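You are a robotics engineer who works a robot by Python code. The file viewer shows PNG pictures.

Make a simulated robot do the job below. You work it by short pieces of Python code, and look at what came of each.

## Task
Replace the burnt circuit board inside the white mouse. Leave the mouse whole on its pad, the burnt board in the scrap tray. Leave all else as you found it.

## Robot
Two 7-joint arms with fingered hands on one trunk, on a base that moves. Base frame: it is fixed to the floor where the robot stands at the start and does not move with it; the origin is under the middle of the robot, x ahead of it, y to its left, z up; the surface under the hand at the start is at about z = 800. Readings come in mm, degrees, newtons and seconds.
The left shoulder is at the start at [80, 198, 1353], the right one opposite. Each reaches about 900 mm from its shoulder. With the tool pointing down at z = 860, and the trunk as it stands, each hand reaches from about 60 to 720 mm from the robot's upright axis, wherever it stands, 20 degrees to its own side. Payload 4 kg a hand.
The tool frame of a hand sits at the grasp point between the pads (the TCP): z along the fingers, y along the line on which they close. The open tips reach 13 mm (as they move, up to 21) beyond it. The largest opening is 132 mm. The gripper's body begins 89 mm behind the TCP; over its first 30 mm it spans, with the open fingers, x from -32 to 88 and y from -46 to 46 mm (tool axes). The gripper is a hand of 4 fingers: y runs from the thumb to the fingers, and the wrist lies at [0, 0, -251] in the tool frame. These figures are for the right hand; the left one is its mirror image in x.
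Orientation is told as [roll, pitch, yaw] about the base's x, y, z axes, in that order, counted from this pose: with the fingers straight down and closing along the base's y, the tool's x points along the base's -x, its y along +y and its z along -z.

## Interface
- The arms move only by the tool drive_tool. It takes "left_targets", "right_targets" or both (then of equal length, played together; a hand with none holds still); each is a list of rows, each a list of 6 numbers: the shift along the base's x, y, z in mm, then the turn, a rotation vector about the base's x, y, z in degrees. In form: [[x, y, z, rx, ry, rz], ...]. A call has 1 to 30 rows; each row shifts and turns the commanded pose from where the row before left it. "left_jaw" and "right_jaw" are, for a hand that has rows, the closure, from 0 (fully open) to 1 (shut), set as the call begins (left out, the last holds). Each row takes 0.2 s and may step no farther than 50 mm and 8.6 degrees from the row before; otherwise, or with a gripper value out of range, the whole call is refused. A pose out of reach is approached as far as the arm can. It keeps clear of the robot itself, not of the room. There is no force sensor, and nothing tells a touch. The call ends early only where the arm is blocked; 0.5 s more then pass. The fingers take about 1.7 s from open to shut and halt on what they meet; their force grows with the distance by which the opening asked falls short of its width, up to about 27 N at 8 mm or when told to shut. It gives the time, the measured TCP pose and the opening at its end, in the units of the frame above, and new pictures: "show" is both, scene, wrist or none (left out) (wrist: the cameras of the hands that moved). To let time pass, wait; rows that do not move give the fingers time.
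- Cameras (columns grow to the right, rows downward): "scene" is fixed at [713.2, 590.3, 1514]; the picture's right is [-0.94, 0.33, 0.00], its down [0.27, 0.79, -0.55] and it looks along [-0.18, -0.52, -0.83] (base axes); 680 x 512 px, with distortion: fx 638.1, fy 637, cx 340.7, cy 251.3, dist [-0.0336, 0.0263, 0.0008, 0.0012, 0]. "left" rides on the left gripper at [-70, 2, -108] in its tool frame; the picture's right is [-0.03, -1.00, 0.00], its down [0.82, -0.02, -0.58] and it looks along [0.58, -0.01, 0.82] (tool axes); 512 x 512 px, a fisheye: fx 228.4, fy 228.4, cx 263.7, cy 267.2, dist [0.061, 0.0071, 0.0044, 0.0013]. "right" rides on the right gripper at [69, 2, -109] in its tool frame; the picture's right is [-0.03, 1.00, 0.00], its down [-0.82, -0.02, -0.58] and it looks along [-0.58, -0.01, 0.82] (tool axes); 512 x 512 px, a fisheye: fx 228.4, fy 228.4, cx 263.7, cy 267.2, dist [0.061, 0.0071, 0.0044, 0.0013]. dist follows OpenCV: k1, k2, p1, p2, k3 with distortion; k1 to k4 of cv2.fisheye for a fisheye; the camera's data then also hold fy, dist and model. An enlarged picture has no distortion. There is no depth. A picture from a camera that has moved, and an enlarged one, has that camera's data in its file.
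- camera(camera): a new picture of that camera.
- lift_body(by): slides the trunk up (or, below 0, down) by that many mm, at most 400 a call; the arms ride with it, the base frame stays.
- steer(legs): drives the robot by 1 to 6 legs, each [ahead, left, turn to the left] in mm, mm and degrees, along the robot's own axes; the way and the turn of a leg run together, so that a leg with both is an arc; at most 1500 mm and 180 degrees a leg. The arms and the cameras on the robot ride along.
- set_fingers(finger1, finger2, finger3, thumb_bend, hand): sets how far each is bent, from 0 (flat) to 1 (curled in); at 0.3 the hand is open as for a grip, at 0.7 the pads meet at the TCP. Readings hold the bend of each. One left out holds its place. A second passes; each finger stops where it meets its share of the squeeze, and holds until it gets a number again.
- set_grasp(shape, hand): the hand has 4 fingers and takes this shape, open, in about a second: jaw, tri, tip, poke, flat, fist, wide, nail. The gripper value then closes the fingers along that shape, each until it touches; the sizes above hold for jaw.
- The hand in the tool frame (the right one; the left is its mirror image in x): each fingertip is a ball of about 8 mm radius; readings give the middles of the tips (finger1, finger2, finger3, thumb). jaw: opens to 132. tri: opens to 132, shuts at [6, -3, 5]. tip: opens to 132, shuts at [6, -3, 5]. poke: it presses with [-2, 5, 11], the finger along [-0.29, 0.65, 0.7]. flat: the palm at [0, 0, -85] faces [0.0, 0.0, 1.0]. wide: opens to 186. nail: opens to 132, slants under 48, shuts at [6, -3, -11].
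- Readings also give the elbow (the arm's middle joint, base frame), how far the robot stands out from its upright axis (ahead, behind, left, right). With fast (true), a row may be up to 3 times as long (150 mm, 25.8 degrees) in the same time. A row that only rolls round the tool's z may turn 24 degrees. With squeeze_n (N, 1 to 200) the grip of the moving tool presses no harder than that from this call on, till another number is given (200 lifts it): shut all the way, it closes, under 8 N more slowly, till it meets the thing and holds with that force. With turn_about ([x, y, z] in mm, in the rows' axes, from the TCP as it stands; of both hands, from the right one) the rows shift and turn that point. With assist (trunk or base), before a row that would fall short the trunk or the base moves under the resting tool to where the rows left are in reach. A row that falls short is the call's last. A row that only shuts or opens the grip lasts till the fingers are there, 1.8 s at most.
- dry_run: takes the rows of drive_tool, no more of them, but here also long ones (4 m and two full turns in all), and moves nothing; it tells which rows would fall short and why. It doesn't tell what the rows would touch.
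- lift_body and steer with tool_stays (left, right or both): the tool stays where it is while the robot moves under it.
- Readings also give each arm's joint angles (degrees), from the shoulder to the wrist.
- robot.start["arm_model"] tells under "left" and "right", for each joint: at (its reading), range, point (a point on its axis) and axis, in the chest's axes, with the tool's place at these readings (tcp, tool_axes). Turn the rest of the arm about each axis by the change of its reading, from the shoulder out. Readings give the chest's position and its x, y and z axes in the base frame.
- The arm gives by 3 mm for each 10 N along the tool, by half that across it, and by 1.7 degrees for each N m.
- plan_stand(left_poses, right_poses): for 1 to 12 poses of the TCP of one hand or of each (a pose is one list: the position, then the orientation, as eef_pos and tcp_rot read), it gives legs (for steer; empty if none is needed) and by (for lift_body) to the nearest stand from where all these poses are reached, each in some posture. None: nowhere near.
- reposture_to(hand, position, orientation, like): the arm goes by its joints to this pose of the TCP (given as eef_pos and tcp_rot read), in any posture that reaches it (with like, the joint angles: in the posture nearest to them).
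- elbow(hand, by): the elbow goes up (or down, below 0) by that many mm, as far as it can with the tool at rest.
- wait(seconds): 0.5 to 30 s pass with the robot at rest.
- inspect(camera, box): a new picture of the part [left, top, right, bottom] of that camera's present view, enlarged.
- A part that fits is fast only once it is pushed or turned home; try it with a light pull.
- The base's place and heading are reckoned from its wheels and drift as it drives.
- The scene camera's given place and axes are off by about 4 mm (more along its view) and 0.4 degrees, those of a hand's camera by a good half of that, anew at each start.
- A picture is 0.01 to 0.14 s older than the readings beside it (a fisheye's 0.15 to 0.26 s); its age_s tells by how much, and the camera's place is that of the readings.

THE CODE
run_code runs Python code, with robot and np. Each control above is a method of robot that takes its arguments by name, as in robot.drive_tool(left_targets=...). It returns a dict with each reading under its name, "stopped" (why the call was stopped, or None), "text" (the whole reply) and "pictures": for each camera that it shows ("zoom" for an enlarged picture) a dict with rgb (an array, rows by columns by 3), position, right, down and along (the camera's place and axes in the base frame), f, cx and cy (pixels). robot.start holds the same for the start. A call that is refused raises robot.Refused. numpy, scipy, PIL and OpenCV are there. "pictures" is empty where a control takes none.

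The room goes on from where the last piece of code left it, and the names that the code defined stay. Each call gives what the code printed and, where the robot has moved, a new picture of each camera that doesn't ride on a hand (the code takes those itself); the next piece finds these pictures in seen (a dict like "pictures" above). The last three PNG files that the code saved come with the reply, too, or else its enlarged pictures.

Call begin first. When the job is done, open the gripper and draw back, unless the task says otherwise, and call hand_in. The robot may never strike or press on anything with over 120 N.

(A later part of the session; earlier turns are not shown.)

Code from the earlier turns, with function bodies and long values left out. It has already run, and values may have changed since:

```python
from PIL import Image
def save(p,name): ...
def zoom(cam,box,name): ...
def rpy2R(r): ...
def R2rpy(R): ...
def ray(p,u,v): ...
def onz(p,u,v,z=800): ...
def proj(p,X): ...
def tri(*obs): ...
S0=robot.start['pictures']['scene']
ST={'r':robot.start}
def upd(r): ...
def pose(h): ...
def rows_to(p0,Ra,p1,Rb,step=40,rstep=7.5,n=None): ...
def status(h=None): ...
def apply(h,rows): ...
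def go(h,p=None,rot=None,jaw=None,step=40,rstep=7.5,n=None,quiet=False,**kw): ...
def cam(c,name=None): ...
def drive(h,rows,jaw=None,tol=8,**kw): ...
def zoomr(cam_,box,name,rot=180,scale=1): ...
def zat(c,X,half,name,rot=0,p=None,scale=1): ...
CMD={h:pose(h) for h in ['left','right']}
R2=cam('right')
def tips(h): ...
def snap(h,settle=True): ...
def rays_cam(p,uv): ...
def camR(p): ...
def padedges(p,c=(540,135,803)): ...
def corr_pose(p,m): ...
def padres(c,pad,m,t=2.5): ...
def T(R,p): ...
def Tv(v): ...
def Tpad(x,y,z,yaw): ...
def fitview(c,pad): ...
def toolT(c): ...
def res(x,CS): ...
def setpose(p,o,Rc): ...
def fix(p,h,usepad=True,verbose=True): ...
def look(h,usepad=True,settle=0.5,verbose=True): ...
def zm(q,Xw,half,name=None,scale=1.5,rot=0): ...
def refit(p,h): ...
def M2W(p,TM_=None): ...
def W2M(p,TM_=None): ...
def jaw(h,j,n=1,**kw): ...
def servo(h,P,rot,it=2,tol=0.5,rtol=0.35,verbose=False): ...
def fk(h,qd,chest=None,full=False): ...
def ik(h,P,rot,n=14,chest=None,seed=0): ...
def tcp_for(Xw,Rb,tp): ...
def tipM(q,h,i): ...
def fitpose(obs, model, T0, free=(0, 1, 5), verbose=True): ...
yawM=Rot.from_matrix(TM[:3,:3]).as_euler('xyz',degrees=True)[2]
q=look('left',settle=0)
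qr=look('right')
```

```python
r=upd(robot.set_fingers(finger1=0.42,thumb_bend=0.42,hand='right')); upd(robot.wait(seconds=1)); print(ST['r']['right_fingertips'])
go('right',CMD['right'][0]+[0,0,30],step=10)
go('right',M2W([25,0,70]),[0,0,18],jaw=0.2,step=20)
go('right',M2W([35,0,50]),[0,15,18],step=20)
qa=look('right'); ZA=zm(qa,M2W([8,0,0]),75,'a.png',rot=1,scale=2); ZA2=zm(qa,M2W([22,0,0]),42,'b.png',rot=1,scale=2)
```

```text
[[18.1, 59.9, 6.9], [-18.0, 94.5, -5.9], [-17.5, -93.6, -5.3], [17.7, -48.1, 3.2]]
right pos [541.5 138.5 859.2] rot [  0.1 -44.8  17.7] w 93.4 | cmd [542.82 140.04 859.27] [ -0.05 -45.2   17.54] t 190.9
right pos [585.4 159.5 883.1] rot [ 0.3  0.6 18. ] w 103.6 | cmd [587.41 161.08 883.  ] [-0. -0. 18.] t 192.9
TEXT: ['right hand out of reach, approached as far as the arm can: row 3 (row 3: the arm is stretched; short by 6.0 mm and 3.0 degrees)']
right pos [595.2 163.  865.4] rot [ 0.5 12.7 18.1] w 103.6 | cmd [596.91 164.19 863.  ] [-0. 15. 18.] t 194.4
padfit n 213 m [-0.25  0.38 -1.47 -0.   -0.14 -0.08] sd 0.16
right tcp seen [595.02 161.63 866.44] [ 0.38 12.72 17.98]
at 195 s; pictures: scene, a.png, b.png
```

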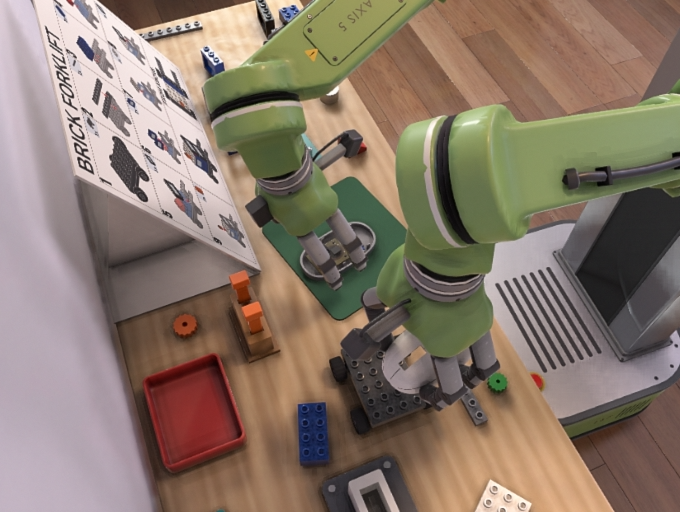

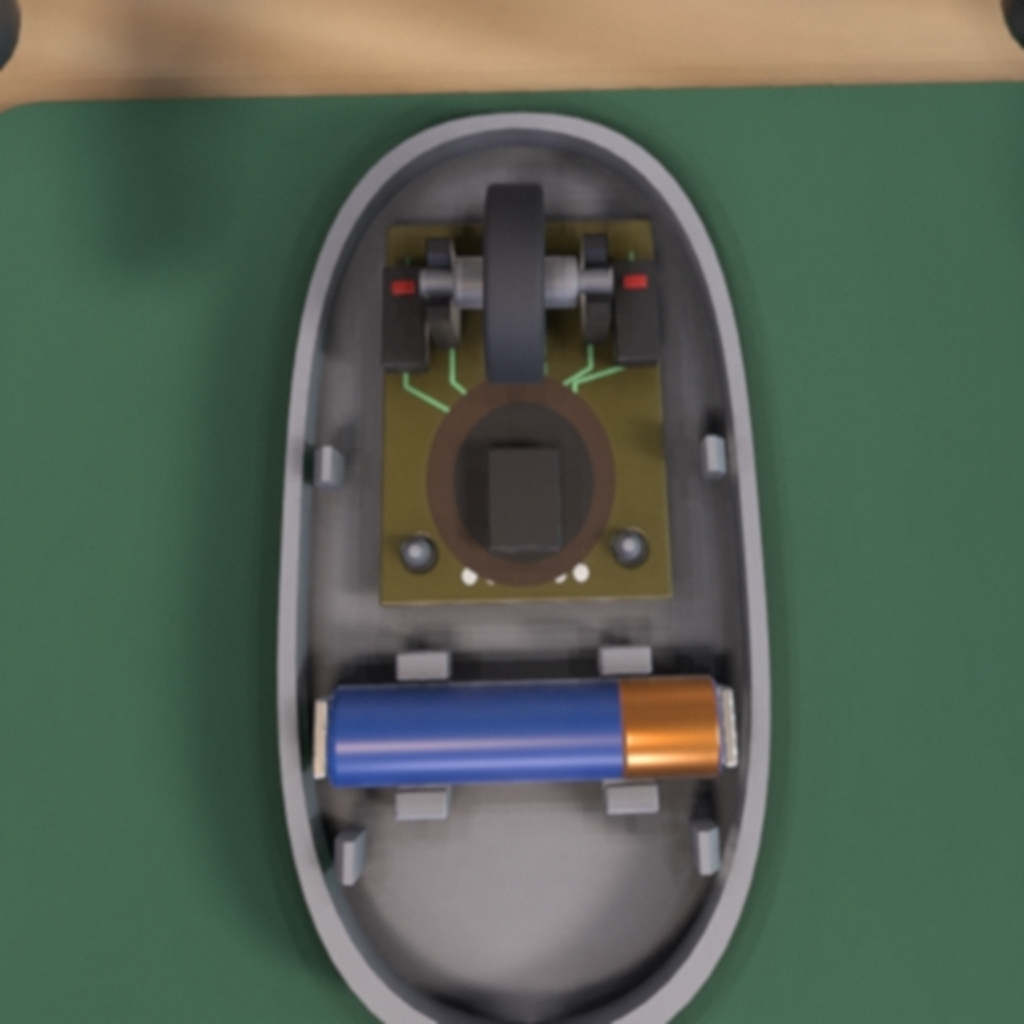

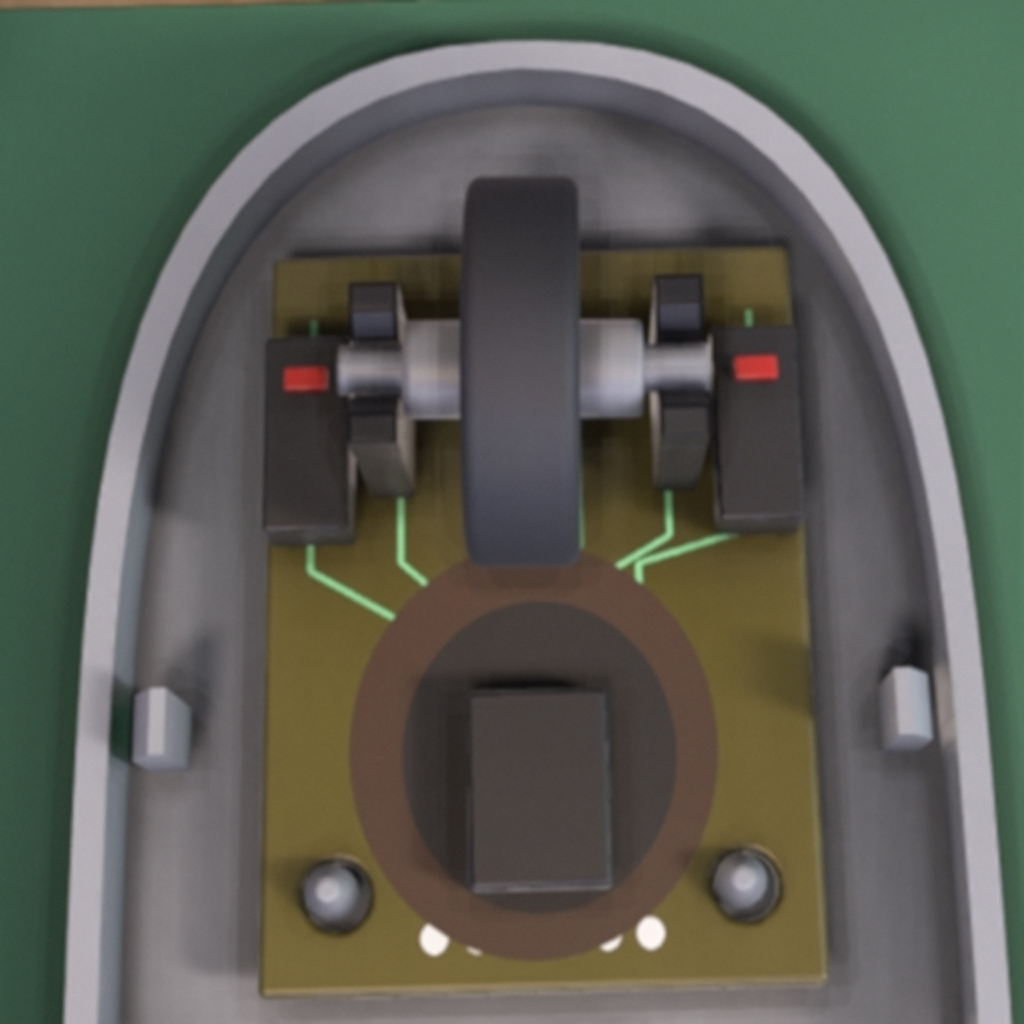

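```python
CMD['right']=pose('right')
go('right',M2W([15,-10,55]),[0,-15,80],step=20)
qb=look('right'); ZB=zm(qb,M2W([18,0,3]),50,'a.png',rot=1,scale=2); ZB2=zm(qb,M2W([0,0,3]),95,'b.png',rot=1,scale=2)
```

```text
right pos [579.1 146.6 868.1] rot [ -0.1 -15.1  80.2] w 103.6 | cmd [581.01 148.47 868.  ] [  0. -15.  80.] t 197.1
padfit n 199 m [-1.44 -1.47 -1.17  0.16 -0.06  0.02] sd 0.09
right tcp seen [578.9  145.95 867.85] [ -0.01 -14.88  79.86]
at 198 s; pictures: scene, a.png, b.png
```

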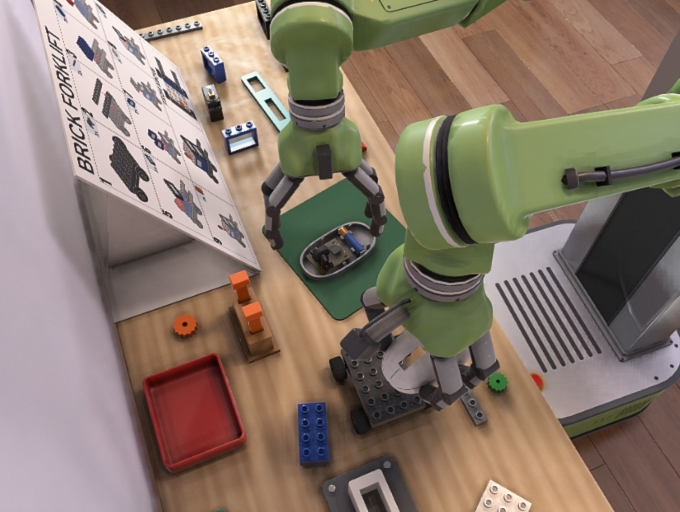

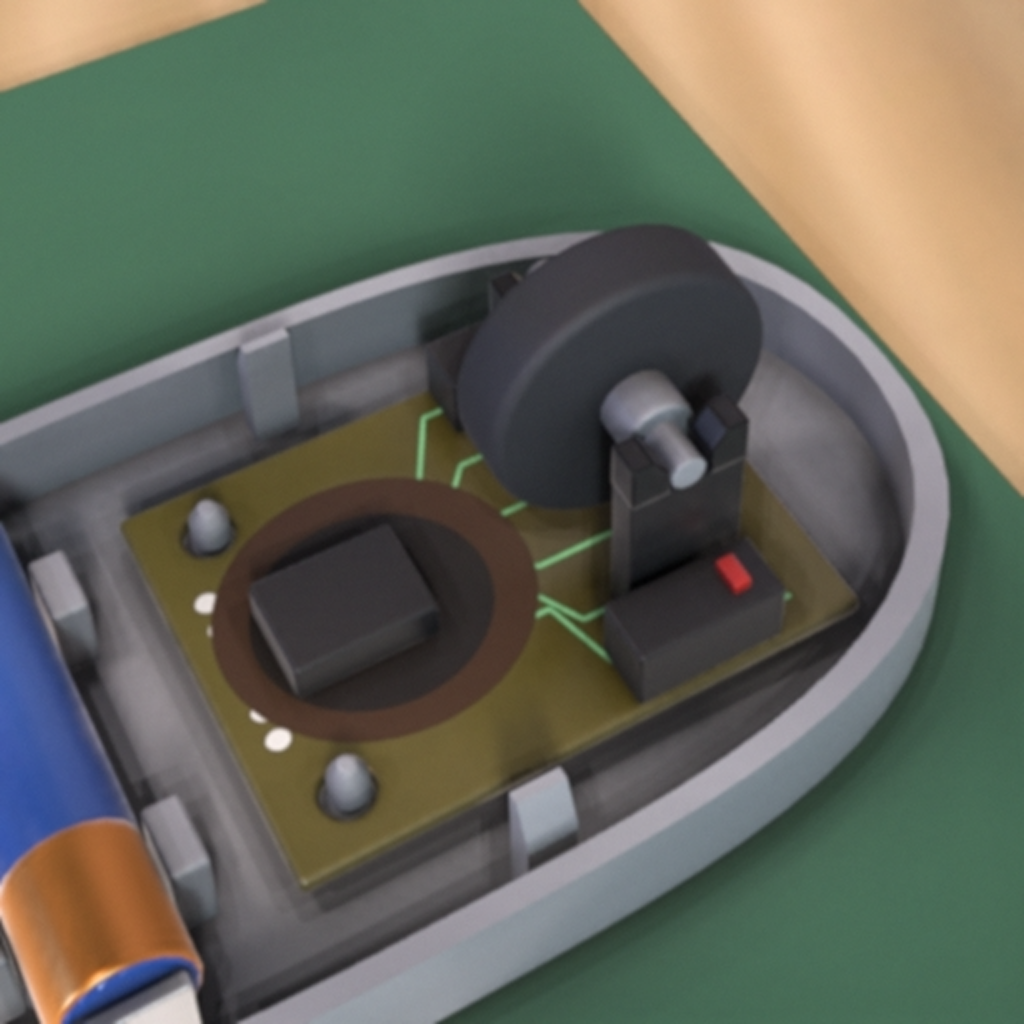

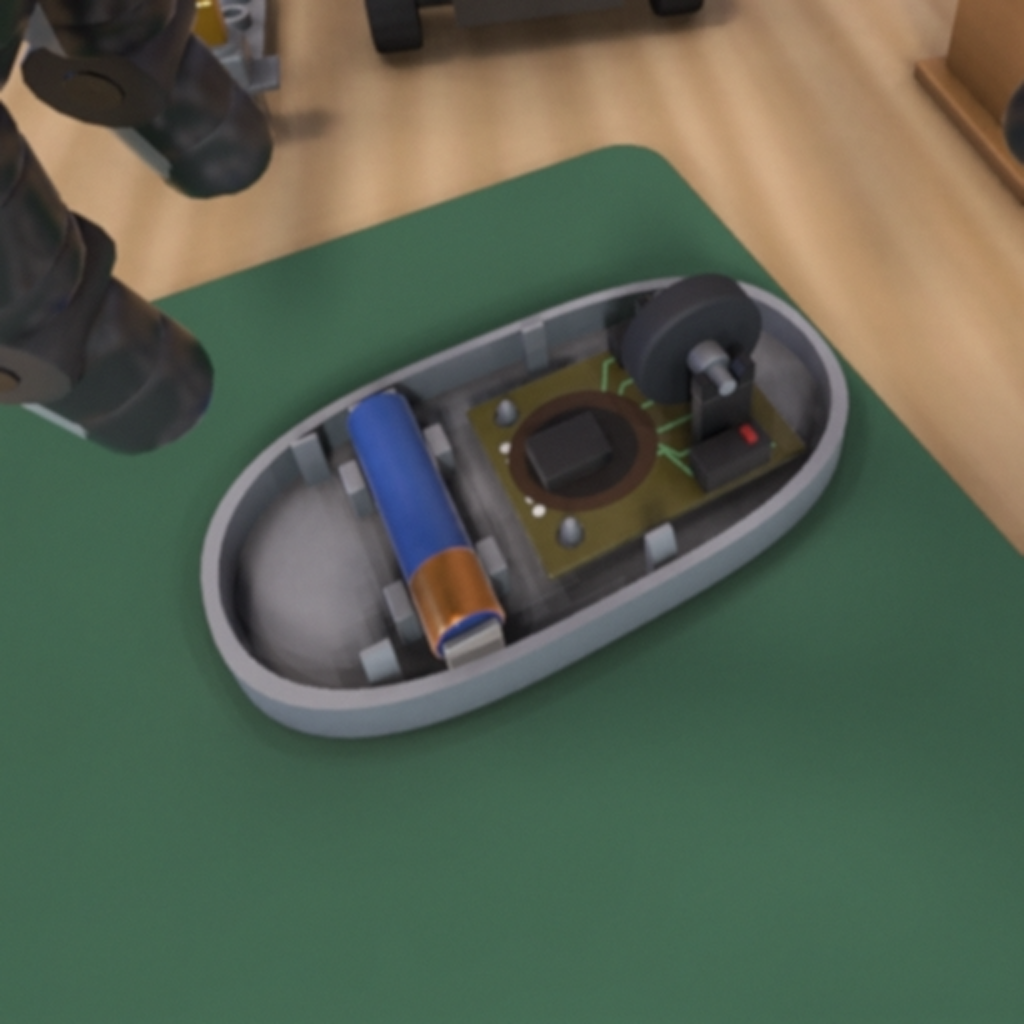

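```python
P={'bRL':((263,992),(122,525)),'bRR':((826,976),(307,884)),'bFR':((787,248),(858,603)),
'postL':((328,888),(207,503)),'postR':((744,879),(347,760)),
'holeL':((337,896),(209,532)),'holeR':((746,885),(347,789)),
'chipRL':((474,889),(249,590)),'chipRR':((612,886),(296,671)),'chipFR':((607,691),(438,607)),'chipFL':((471,693),(385,526)),
'redR':((756,367),(733,572)),'padL':((434,938),(205,603)),'padR':((651,932),(278,740)),
'axR':((712,364),(688,472)),'forkRF_outer_front':((702,275),(747,418)),'forkRR_outer_rear':((705,432),(632,478)),
'swR_rear_outer':((803,512),(643,657)),'swR_front_outer':((795,326),(783,591))}
PW={}
for k,(a,b) in P.items():
    X_,e=tri((ZA2,*a),(ZB,*b)); PW[k]=X_; print(k,W2M(X_),e)
print('bFL',W2M(onz(ZA2,274,262,PW['bFR'][2])))
for k,a,b in [('tabLF',(323,465),(532,328)),('tabRF',(714,453),(658,531)),('tabLR',(347,864),(304,441)),('tabRR',(709,853),(376,648)),('clipFL',(423,667),(434,435)),('clipFR',(626,661),(487,553)),('clipRL',(423,806),(349,475)),('clipRR',(632,800),(395,598))]:
    X_,e=tri((ZA,*a),(ZB2,*b)); PW[k]=X_; print(k,W2M(X_),e)
for u,v in [(525,111),(277,690),(770,690),(289,420),(746,400),(345,205),(690,205)]: print('rim',W2M(onz(ZA,u,v,813)))
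for u,v in [(201,575),(848,400),(430,354),(600,613)]: print('rimB',W2M(onz(ZB2,u,v,813)))
```

```text
bRL [-8.56 16.84 -3.79] [0.24, 0.24]
bRR [ -8.53 -18.47  -3.88] [0.13, 0.13]
bFR [ 38.57 -18.79  -3.86] [0.26, 0.26]
postL [-2.65 12.44  0.13] [0.13, 0.13]
postR [ -2.8  -13.43  -0.02] [0.07, 0.07]
holeL [-2.97 12.16 -3.06] [0.13, 0.13]
holeR [ -3.08 -13.7   -3.16] [0.16, 0.16]
chipRL [-2.98  3.39 -0.11] [0.16, 0.16]
chipRR [-3.   -5.21  0.37] [0.08, 0.08]
chipFR [ 8.74 -5.28  0.04] [0.09, 0.09]
chipFL [8.73 3.44 0.03] [0.24, 0.24]
redR [ 28.56 -15.68   3.26] [0.21, 0.21]
padL [-5.74  6.08 -3.09] [0.25, 0.25]
padR [-5.73 -7.57 -3.21] [0.2, 0.2]
axR [ 26.48 -12.26  12.7 ] [0.29, 0.29]
forkRF_outer_front [ 31.64 -11.82  15.13] [0.16, 0.16]
forkRR_outer_rear [ 22.02 -11.58  14.05] [0.23, 0.23]
swR_rear_outer [ 19.11 -18.23   2.61] [0.23, 0.23]
swR_front_outer [ 31.36 -18.46   2.36] [0.31, 0.31]
bFL [38.89 16.88 -3.86]
tabLF [ 7.3  23.35  2.58] [0.01, 0.01]
tabRF [  7.01 -24.06   4.04] [0.15, 0.15]
tabLR [-34.9   19.22   3.02] [0.01, 0.01]
tabRR [-34.84 -20.25   4.23] [0.05, 0.05]
clipFL [-15.71  11.23   1.02] [0.2, 0.2]
clipFR [-15.85 -12.4    0.18] [0.29, 0.29]
clipRL [-30.08  11.22   0.36] [0.26, 0.26]
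clipRR [-30.14 -12.34   0.2 ] [0.24, 0.24]
rim [53.52 -2.28  0.  ]
rim [-17.5   28.24   0.  ]
rim [-19.12 -29.01   0.  ]
rim [13.15 28.2   0.  ]
rim [ 13.92 -29.1    0.  ]
rim [40.89 21.98  0.  ]
rim [ 39.52 -23.88   0.  ]
rimB [-54.29   5.64   0.  ]
rimB [ 48.39 -16.66   0.  ]
rimB [-10.46  29.11   0.  ]
rimB [ -5.53 -29.     0.  ]
at 198 s; pictures: none, as the robot has not moved
```

```python
go('right',M2W([0,-30,120]),[0,0,60],step=30)
go('right',[430,-160,960],[0,-10,0],step=40)
go('left',[340,480,970],[0,0,18],step=30)
print(ST['r']['left_joint angles'],ST['r']['right_joint angles'],ST['r']['stands out'])
r=upd(robot.steer(legs=[[0,-300,0]])); print(r['text'])
CMD={h:pose(h) for h in ['left','right']}
```

```text
right pos [568.5 122.5 933.3] rot [-0.2 -0.4 59.8] w 103.6 | cmd [572.98 124.79 933.  ] [ 0.  0. 60.] t 198.9
right pos [ 429.3 -161.1  961.2] rot [  0.1 -10.1  -0.3] w 103.6 | cmd [ 430. -160.  960.] [ -0. -10.   0.] t 201.7
TEXT: ["left hand out of reach, approached as far as the arm can: row 8 (row 8: the arm would meet the robot's body; short by 24.0 mm and 0.0 degrees)"]
SHORT/STOPPED None 53.3 0.2
left pos [389.  459.  969.4] rot [ 0.1 -0.2 17.9] w 48.1 | cmd [389.  459.  969.4] [ 0.1 -0.2 17.9] t 204.2
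[25.8, -43.3, 84.4, 71.7, 120.2, 147.5, -157.7] [16.6, -25.6, 47.4, 102.5, 119.2, 152.5, 11.3] [460.0, 275.0, 408.0, 357.0]
t: 206.6
left_eef_pos: [389.3, 159.6, 966.7]
left_tcp_rot: [-0.2, 0.0, 17.6]
left_gripper_width: 48.1
left_shape: jaw
left_bend: [0.56, 0.54, 0.56, 0.56]
left_fingertips: [[-17.7, 32.0, 4.7], [17.6, 35.1, 4.7], [18.5, -31.8, 4.5], [-17.6, -29.0, 4.5]]
left_joint angles: [25.9, -43.2, 84.5, 71.4, 120.2, 147.6, -157.8]
left_elbow: [121.9, 29.0, 1135.2]
right_eef_pos: [425.5, -459.3, 962.9]
right_tcp_rot: [-0.2, -10.1, -0.5]
right_gripper_width: 103.6
right_shape: jaw
right_bend: [0.38, 0.38, 0.38, 0.39]
right_fingertips: [[17.6, 61.6, 5.2], [-18.0, 60.5, 5.1], [-18.1, -60.6, 6.4], [18.4, -60.9, 5.3]]
right_joint angles: [16.6, -25.6, 47.5, 102.5, 119.2, 152.6, 11.2]
right_elbow: [122.1, -379.5, 1065.7]
trunk travel left (down, up): [-771.0, 69.0]
robot x, y, heading: [24.5, -178.0, -0.5]
stands out: [460.0, 275.0, 411.0, 355.0]
chest position: [20.8, -173.5, 1361.4]
chest axes: [[1.0, -0.0066, -0.0012], [0.0066, 1.0, -0.003], [0.0012, 0.003, 1.0]]
at 207 s; pictures: scene
```

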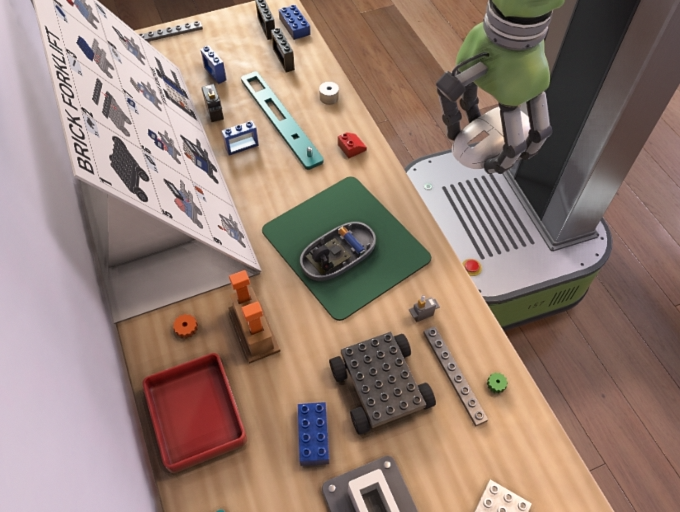

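```python
go('right',[600,-380,960],[0,-15,5],step=40)
qa=look('right',usepad=False); Image.fromarray(qa['rgb']).rotate(180).resize((1024,1024),Image.BICUBIC).save('a.png')
ZA=zm(qa,[821,-330,810],28,'b.png',rot=1)
```

```text
right pos [ 599.4 -382.4  957.5] rot [  0.2 -15.1   5. ] w 103.6 | cmd [ 600. -380.  960.] [  0. -15.   5.] t 208.1
right tcp seen [ 601.45 -382.44  958.41] [  0.25 -15.09   4.92]
at 209 s; pictures: scene, a.png, b.png
```

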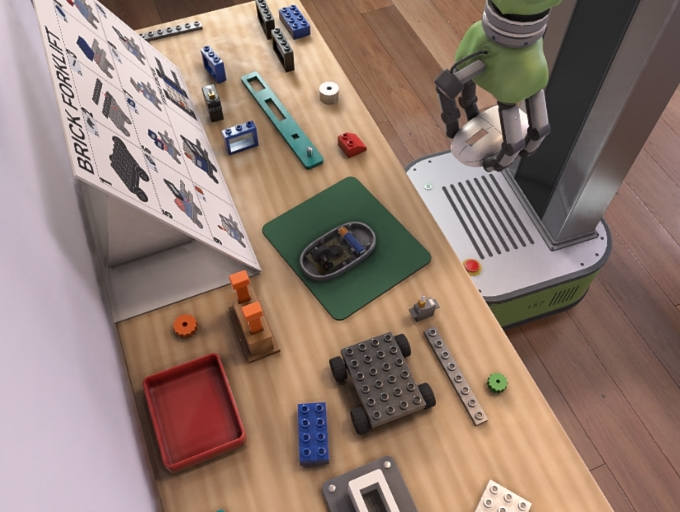

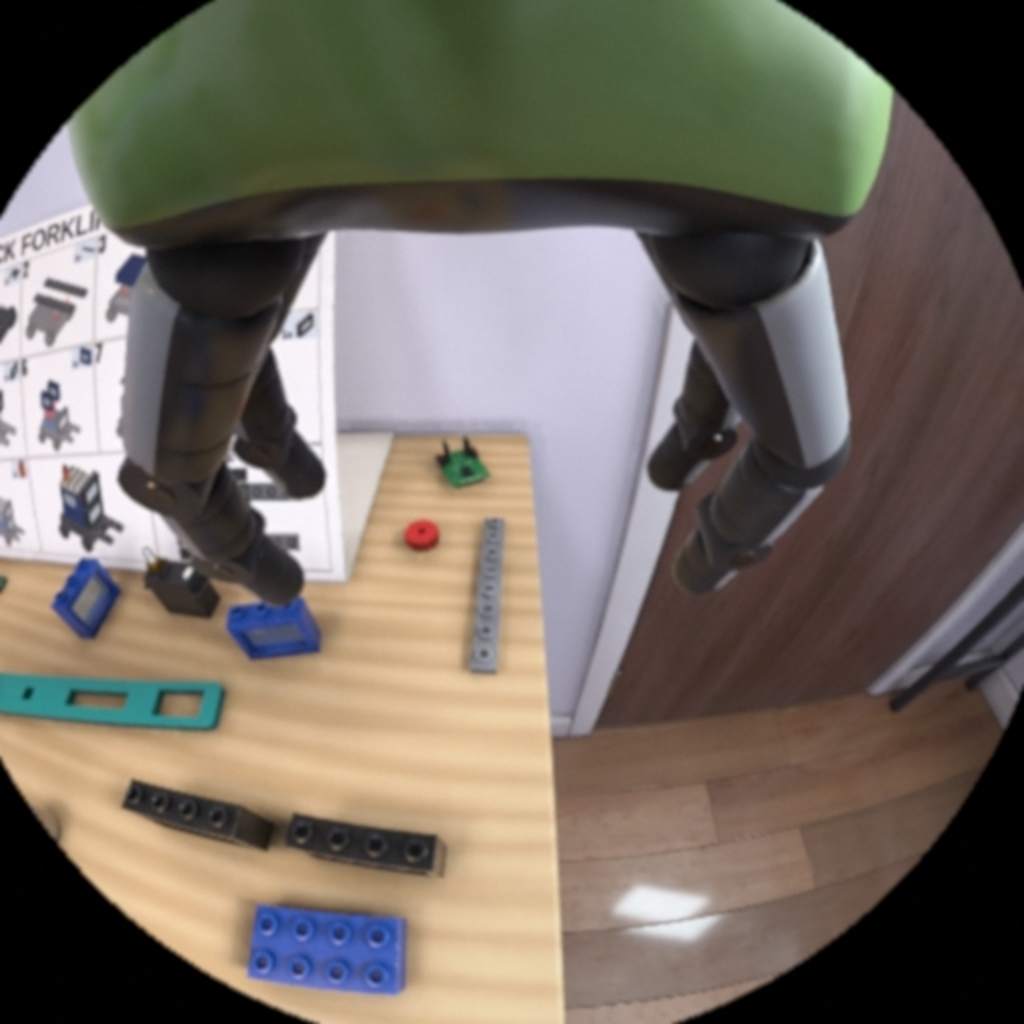

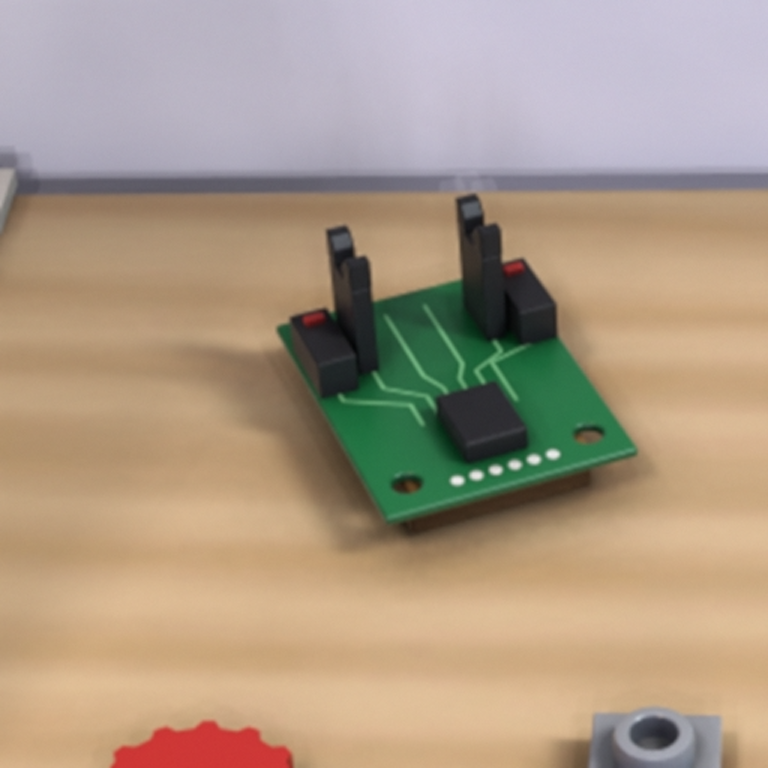

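```python
def rr(u,v): return (511-u/2,511-v/2)
for n,uv in dict(easel_front=(347,580),easel_back=(393,433),corner=(527,435),edge=(563,1000),backL=(400,436),gear=(421,535)).items(): print(n,onz(qa,*rr(*uv),800))
o,d=ray(qa,*rr(335,232)); 
for x in [760,800,840]: print('edge ray',o+d*(x-o[0])/d[0])
BD={'RL':[-8.5,17.6,0],'RR':[-8.5,-17.6,0],'FL':[38.6,17.6,0],'FR':[38.6,-17.6,0],'hL':[-3,12.95,0],'hR':[-3,-12.95,0],'redL':[28.6,14.9,6.5],'redR':[28.6,-14.9,6.5],'padL':[-5.7,6.85,0],'padR':[-5.7,-6.85,0]}
ob=[(ZA,'RL',387,517),(ZA,'RR',636,450),(ZA,'FL',277,328),(ZA,'hL',407,483),(ZA,'hR',589,434),(ZA,'redL',314,319),(ZA,'redR',514,268),(ZA,'padL',457,481),(ZA,'padR',553,454)]
TB=fitpose(ob,BD,Tpad(805,-335,808,20),free=(0,1,2,5))
print('wall',onz(ZA,380,178,800),onz(ZA,380,192,800))
print(tri((S0,75,178),(R2,511-250,511-128)))
```

```text
easel_front [ 696.32 -272.7   800.  ]
easel_back [ 885.33 -261.22  800.  ]
corner [ 886.05 -396.11  800.  ]
edge [ 469.87 -419.52  800.  ]
backL [ 879.9  -269.87  800.  ]
gear [ 744.16 -317.59  800.  ]
edge ray [ 760.   -287.78 1013.37]
edge ray [ 800.   -271.28 1008.59]
edge ray [ 840.   -254.78 1003.81]
fit [ 808.48 -345.39  810.27] [ 0.    0.   27.26] res [-0.1 -0.9  0.3 -2.9  0.3 -2.1 -0.5 -0.  -0.6 -0.8 -0.9  1.5  0.7  1.6  0.1  1.6  0.7  2. ]
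wall [ 890.23 -317.95  800.  ] [ 886.15 -318.54  800.  ]
(array([ 818.28,  160.04, 1073.82]), [0.35, 0.35])
at 209 s; pictures: none, as the robot has not moved
```

```python
T0=Tpad(561-0.7,143.7-9,825.6,17.7)  # hand at t=90 in the scene camera's frame
for uv in [(300.2,190.6),(301.4,207.6)]:
    o,d=ray(S0,*uv); o=W2M(o,T0); d=T0[:3,:3].T@d; print(o+d*(0-o[1])/d[1])
# forward reach of the robot at rest, tool pointing straight ahead is not needed; plan stand
G=M2W([8.6,0,19],TB); print(G)
print(robot.plan_stand(right_poses=[[*map(float,G),0,0,27.],[*map(float,G+[-40,-20,80]),0,0,27.]])['text'])
for rx in [160,200,240]:
    print(rx,ik('right',G,[0,0,27],n=5,chest=[rx,-178,1355]))
```

```text
[ 50.69   0.   134.08]
[ 50.98   0.   103.21]
[ 816.13 -341.45  829.27]
legs: [[300.0, 75.0, 0.0]]
by: 0.0
160 [array([ -3.84,  54.83,  -3.99,  27.05, 152.18,  93.05,  38.65]), array([ -3.84,  54.49,  -3.05,  26.28,  27.72, -92.83, -85.81])]
200 [array([ -4.1 ,  34.73,   8.  ,  47.05, 144.88, 109.14,  31.61]), array([  -4.1 ,   32.  ,   15.44,   40.92,   34.13, -107.15,  -79.15])]
240 [array([ -4.39,  23.05,  13.11,  59.57, 140.33, 117.81,  27.35]), array([  -4.39,   14.83,   35.8 ,   39.89,   35.64, -110.2 ,  -77.34])]
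at 209 s; pictures: scene
```

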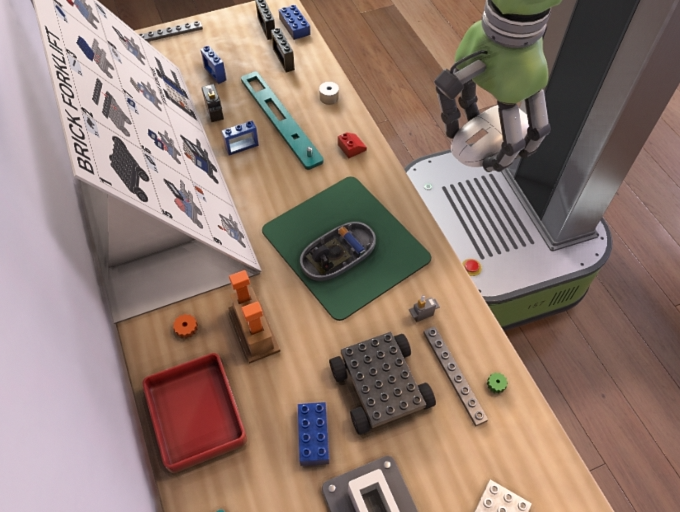

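```python
go('right',[510,-385,930],[0,-10,20],jaw=0.66)
r=upd(robot.steer(legs=[[200,0,0]])); CMD={h:pose(h) for h in ['left','right']}; status(); print(r['robot x, y, heading'],r['stopped'])
go('right',[760,-370,890],[0,0,27],step=20)
qa=look('right',usepad=False); Image.fromarray(qa['rgb']).rotate(180).resize((1024,1024),Image.BICUBIC).save('a.png')
ZA=zm(qa,M2W([15,0,5],TB),40,'b.png',rot=1); print(ST['r']['right_fingertips'],ST['r']['right_joint angles'],ST['r']['right_elbow'])
```

```text
TEXT: ["stopped in row 1 (left hand): the arm was blocked (arm near the robot's body); the commanded pose is now the measured one"]
SHORT/STOPPED stopped in row 1 (left hand): the arm was blocked (arm near the robot's body); the commanded pose is now the measured one 94.8 15.8
right pos [ 600.7 -383.4  957.6] rot [  0.2 -15.2   5. ] w 90.9 | cmd [ 600.7 -383.4  957.6] [  0.2 -15.2   5. ] t 209.2
left pos [593.3 153.6 967.9] rot [ 0.   0.  17.4] w 48.1 | cmd [593.3 153.6 967.9] [ 0.   0.  17.4] t 211.8
right pos [ 803.6 -385.   957.8] rot [  0.2 -15.2   4.9] w 44.8 | cmd [ 803.6 -385.   957.8] [  0.2 -15.2   4.9] t 211.8
[222.8, -179.6, -0.6] None
TEXT: ["stopped in row 1 (left hand): the arm was blocked (arm near the robot's body); the commanded pose is now the measured one"]
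SHORT/STOPPED stopped in row 1 (left hand): the arm was blocked (arm near the robot's body); the commanded pose is now the measured one 82.0 26.7
right pos [ 803.4 -385.   957.9] rot [  0.2 -15.2   4.9] w 44.8 | cmd [ 803.4 -385.   957.9] [  0.2 -15.2   4.9] t 212.4
right tcp seen [ 803.69 -384.71  958.25] [  0.35 -15.18   4.7 ]
[[17.3, 30.3, 5.3], [-18.5, 30.4, 4.9], [-18.7, -29.5, 5.3], [18.4, -29.6, 5.7]] [1.4, 8.6, 27.3, 84.1, 133.4, 132.5, 35.3] [453.8, -380.5, 1081.6]
at 213 s; pictures: scene, a.png, b.png
```

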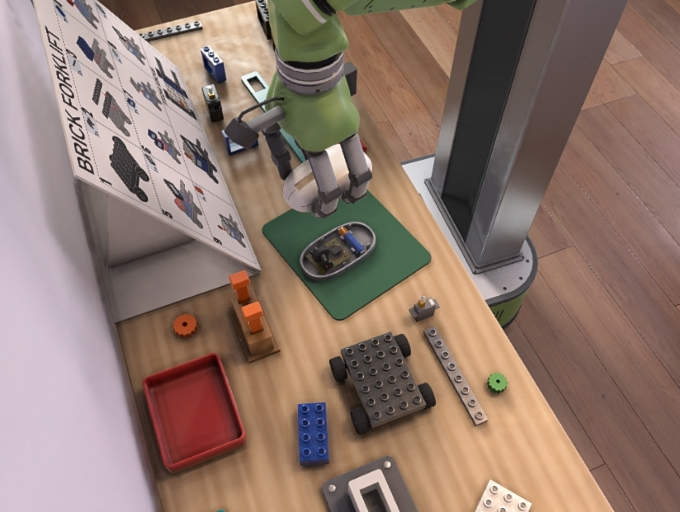

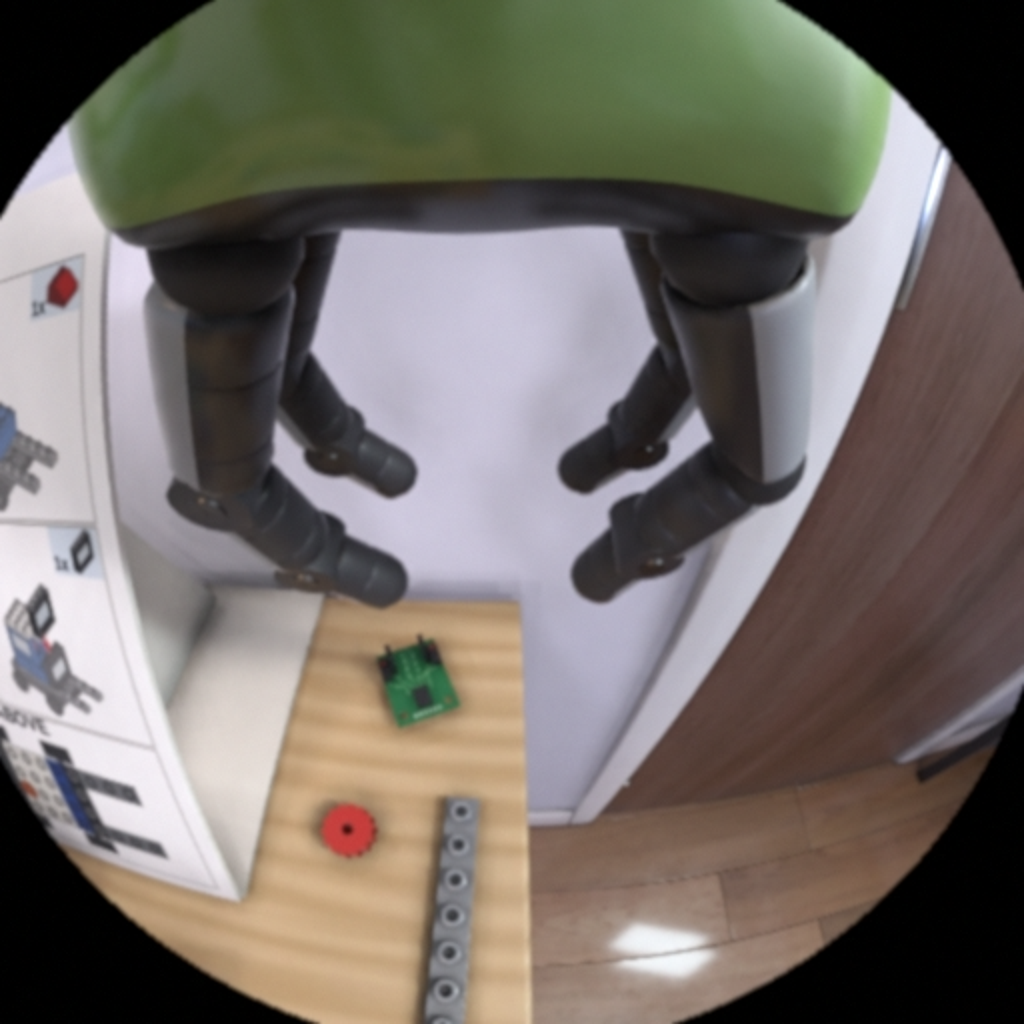

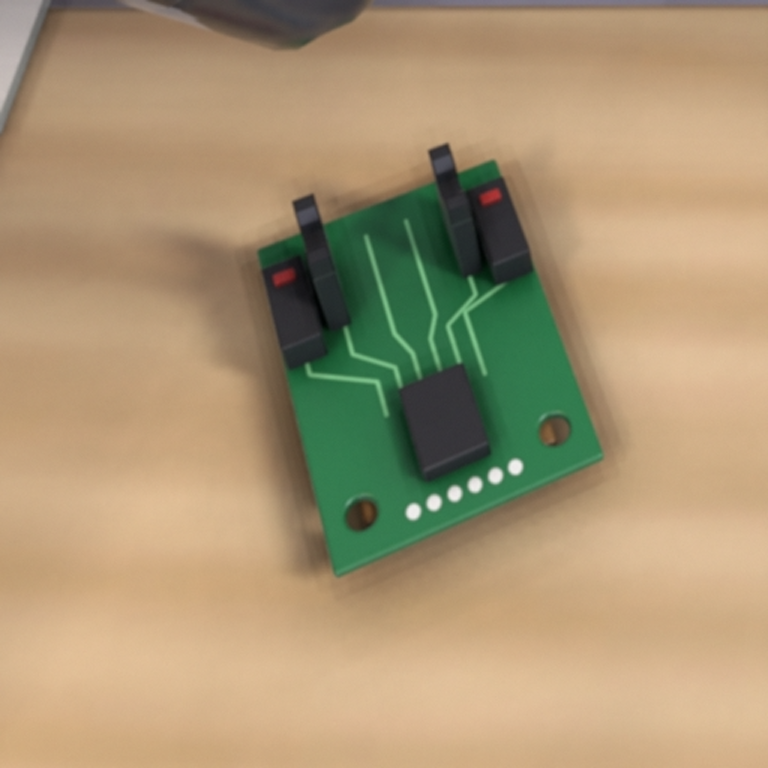

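```python
_drive=drive
def drive(h,rows,jaw=None,tol=8,strict=True,**kw):
    r=_drive(h,rows,jaw,tol,**kw)
    if strict and r.get('short'): status(); raise RuntimeError('move fell short')
    return r
go('left',[605,250,950],[0,0,18],step=20)
print(ST['r']['left_joint angles'],ST['r']['left_elbow'])
ob=[(ZA,'RL',335,574),(ZA,'RR',603,456),(ZA,'FL',257,251),(ZA,'FR',495,159),(ZA,'hL',361,513),(ZA,'hR',555,428),(ZA,'redL',284,276),(ZA,'redR',490,196),(ZA,'padL',413,511),(ZA,'padR',515,467)]
TB=fitpose(ob,BD,TB,free=(0,1,2,5))
for n,uv in dict(easel_front=(242,900),easel_back=(325,594),corner=(520,601),gear=(347,828)).items(): print(n,onz(qa,*rr(*uv),800))
```

```text
left pos [605.3 250.9 950.2] rot [ 0.1 -0.2 17.9] w 48.1 | cmd [605. 250. 950.] [ 0.  0. 18.] t 215.0
[38.3, -27.5, 80.2, 56.5, 126.0, 140.0, -163.9] [364.6, 66.9, 1135.6]
fit [ 811.3  -345.52  809.36] [ 0.   0.  27.2] res [-0.2 -2.  -0.9 -2.6  0.6 -2.3 -1.1 -0.7 -0.2  0.4 -0.5  1.1 -1.   2.1  1.7  0.8  0.2  2.3  1.4  0.9]
easel_front [ 694.69 -272.11  800.  ]
easel_back [ 885.48 -262.6   800.  ]
corner [ 889.56 -395.97  800.  ]
gear [ 740.67 -316.22  800.  ]
at 215 s; pictures: scene
```

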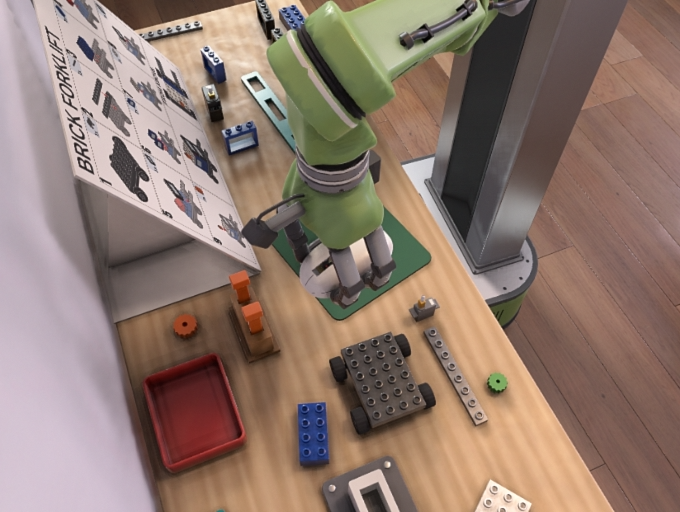

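```python
Z_b1=ZA; ob1=ob
go('right',[785,-365,900],[0,0,27.2],step=20)
go('right',M2W([0,0,62],TB),[0,0,27.2],step=15)
qa=look('right',usepad=False); Image.fromarray(qa['rgb']).rotate(180).resize((1024,1024),Image.BICUBIC).save('a.png')
ZA=zm(qa,M2W([15,0,5],TB),48,'b.png',rot=1,scale=2); print(ST['r']['right_fingertips'],ST['r']['right_joint angles'],ST['r']['right_elbow'])
```

```text
right pos [ 783.8 -366.9  899.7] rot [ 0.   0.  26.9] w 44.8 | cmd [ 785. -365.  900.] [ 0.   0.  27.2] t 217.0
right pos [ 810.  -345.9  871.6] rot [ 0.   0.1 26.9] w 44.8 | cmd [ 811.3  -345.52  871.36] [ 0.   0.  27.2] t 218.0
right tcp seen [ 811.65 -347.09  872.31] [ 0.03  0.03 27.09]
[[17.3, 30.3, 5.3], [-18.5, 30.4, 4.9], [-18.7, -29.5, 5.3], [18.4, -29.6, 5.7]] [-3.9, 23.5, 16.6, 61.4, 135.1, 126.7, 21.3] [502.6, -364.0, 1099.0]
at 218 s; pictures: scene, a.png, b.png
```

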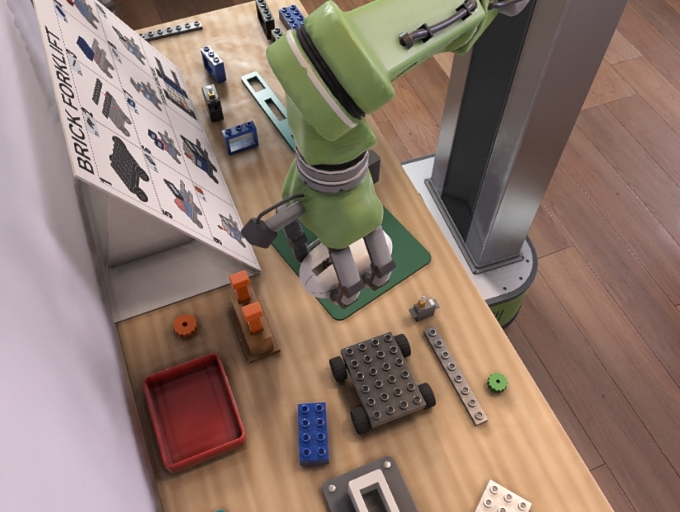

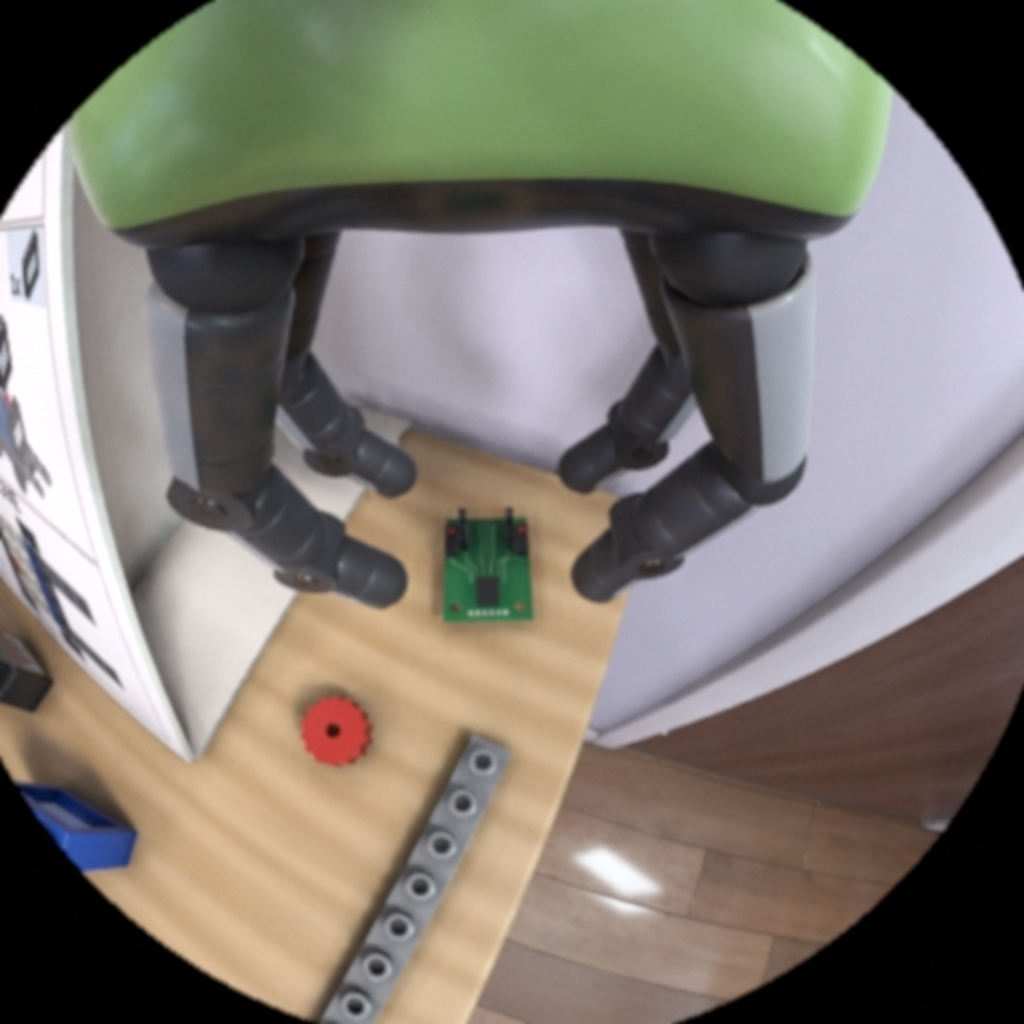

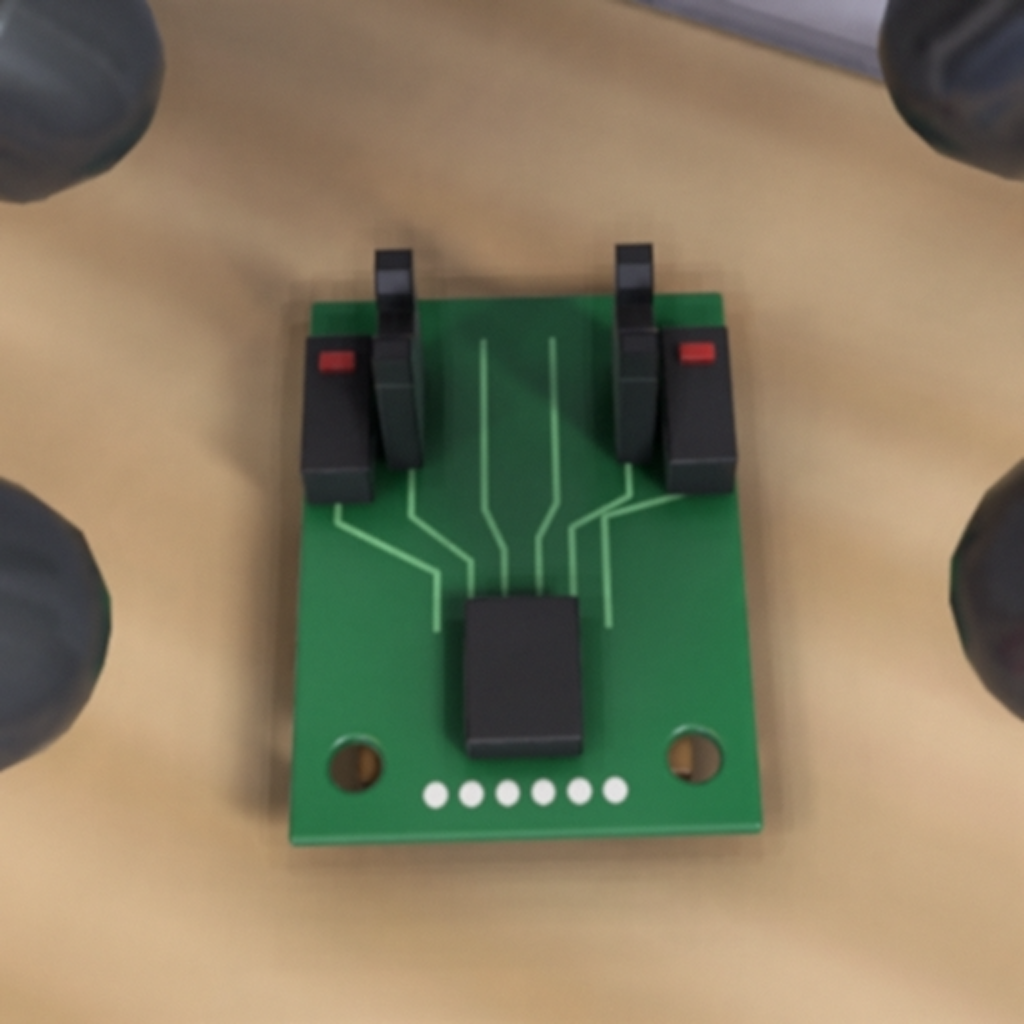

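```python
ob=[(ZA,'RL',290,836),(ZA,'RR',762,823),(ZA,'FL',312,302),(ZA,'FR',722,292),(ZA,'hL',355,763),(ZA,'hR',695,754),(ZA,'redL',337,361),(ZA,'redR',697,351),(ZA,'padL',436,795),(ZA,'padR',615,790)]
TB=fitpose(ob,BD,TB,free=(0,1,2,5))
def onplane(p,u,v,Tf,z=0):
    o,d=ray(p,u,v); o=W2M(o,Tf); d=Tf[:3,:3].T@d; return o+d*(z-o[2])/d[2]
for p,n,u,v in ob: print(n,onplane(p,u,v,TB,BD[n][2]))
for n,a,b in [('redL',(337,361),(284,276)),('redR',(697,351),(490,196)),('fLf',(375,251),(293,200)),('fRf',(652,244),(447,144)),('hL',(355,763),(361,513)),('FL',(312,302),(257,251))]:
    X_,e=tri((ZA,*a),(Z_b1,*b)); print(n,W2M(X_,TB),e)
for z in [17,18,19]: print(z,onplane(ZA,375,251,TB,z),onplane(ZA,652,244,TB,z),onplane(ZA,412,251,TB,z),onplane(ZA,616,245,TB,z))
print(onplane(ZA,386,468,TB),onplane(ZA,424,467,TB),onplane(ZA,616,461,TB),onplane(ZA,655,461,TB))
```

```text
fit [ 809.97 -346.48  808.45] [ 0.    0.   27.25] res [ 1.   0.  -1.1 -0.3  2.1 -1.3 -2.  -1.7  0.1  0.3 -0.4 -0.2 -1.8  0.7  1.9  1.3 -1.   0.5  1.2  0.4]
RL [-8.5  17.68  0.  ]
RR [ -8.52 -17.68   0.  ]
FL [38.47 17.77 -0.  ]
FR [ 38.43 -17.76   0.  ]
hL [-2.98 12.96  0.  ]
hR [ -3.02 -12.98   0.  ]
redL [28.66 14.75  6.5 ]
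redR [ 28.73 -14.75   6.5 ]
padL [-5.66  6.77  0.  ]
padR [-5.66 -6.76  0.  ]
redL [21.76 13.86 19.79] [0.93, 0.93]
redR [-8.95 -9.69 70.33] [0.25, 0.25]
fLf [26.25 10.31 28.18] [0.99, 0.99]
fRf [-15.98  -6.25  91.58] [0.68, 0.68]
hL [-8.67 12.06 15.73] [0.59, 0.59]
FL [35.31 17.32  6.55] [0.84, 0.84]
17 [32.44 10.96 17.  ] [ 32.44 -10.98  17.  ] [32.35  8.04 17.  ] [32.43 -8.12 17.  ]
18 [31.78 10.88 18.  ] [ 31.78 -10.92  18.  ] [31.7   7.97 18.  ] [31.78 -8.08 18.  ]
19 [31.13 10.79 19.  ] [ 31.13 -10.86  19.  ] [31.04  7.9  19.  ] [31.12 -8.05 19.  ]
[22.17 11.07  0.  ] [22.17  7.93  0.  ] [22.25 -7.93  0.  ] [ 22.16 -11.15   0.  ]
at 218 s; pictures: none, as the robot has not moved
```

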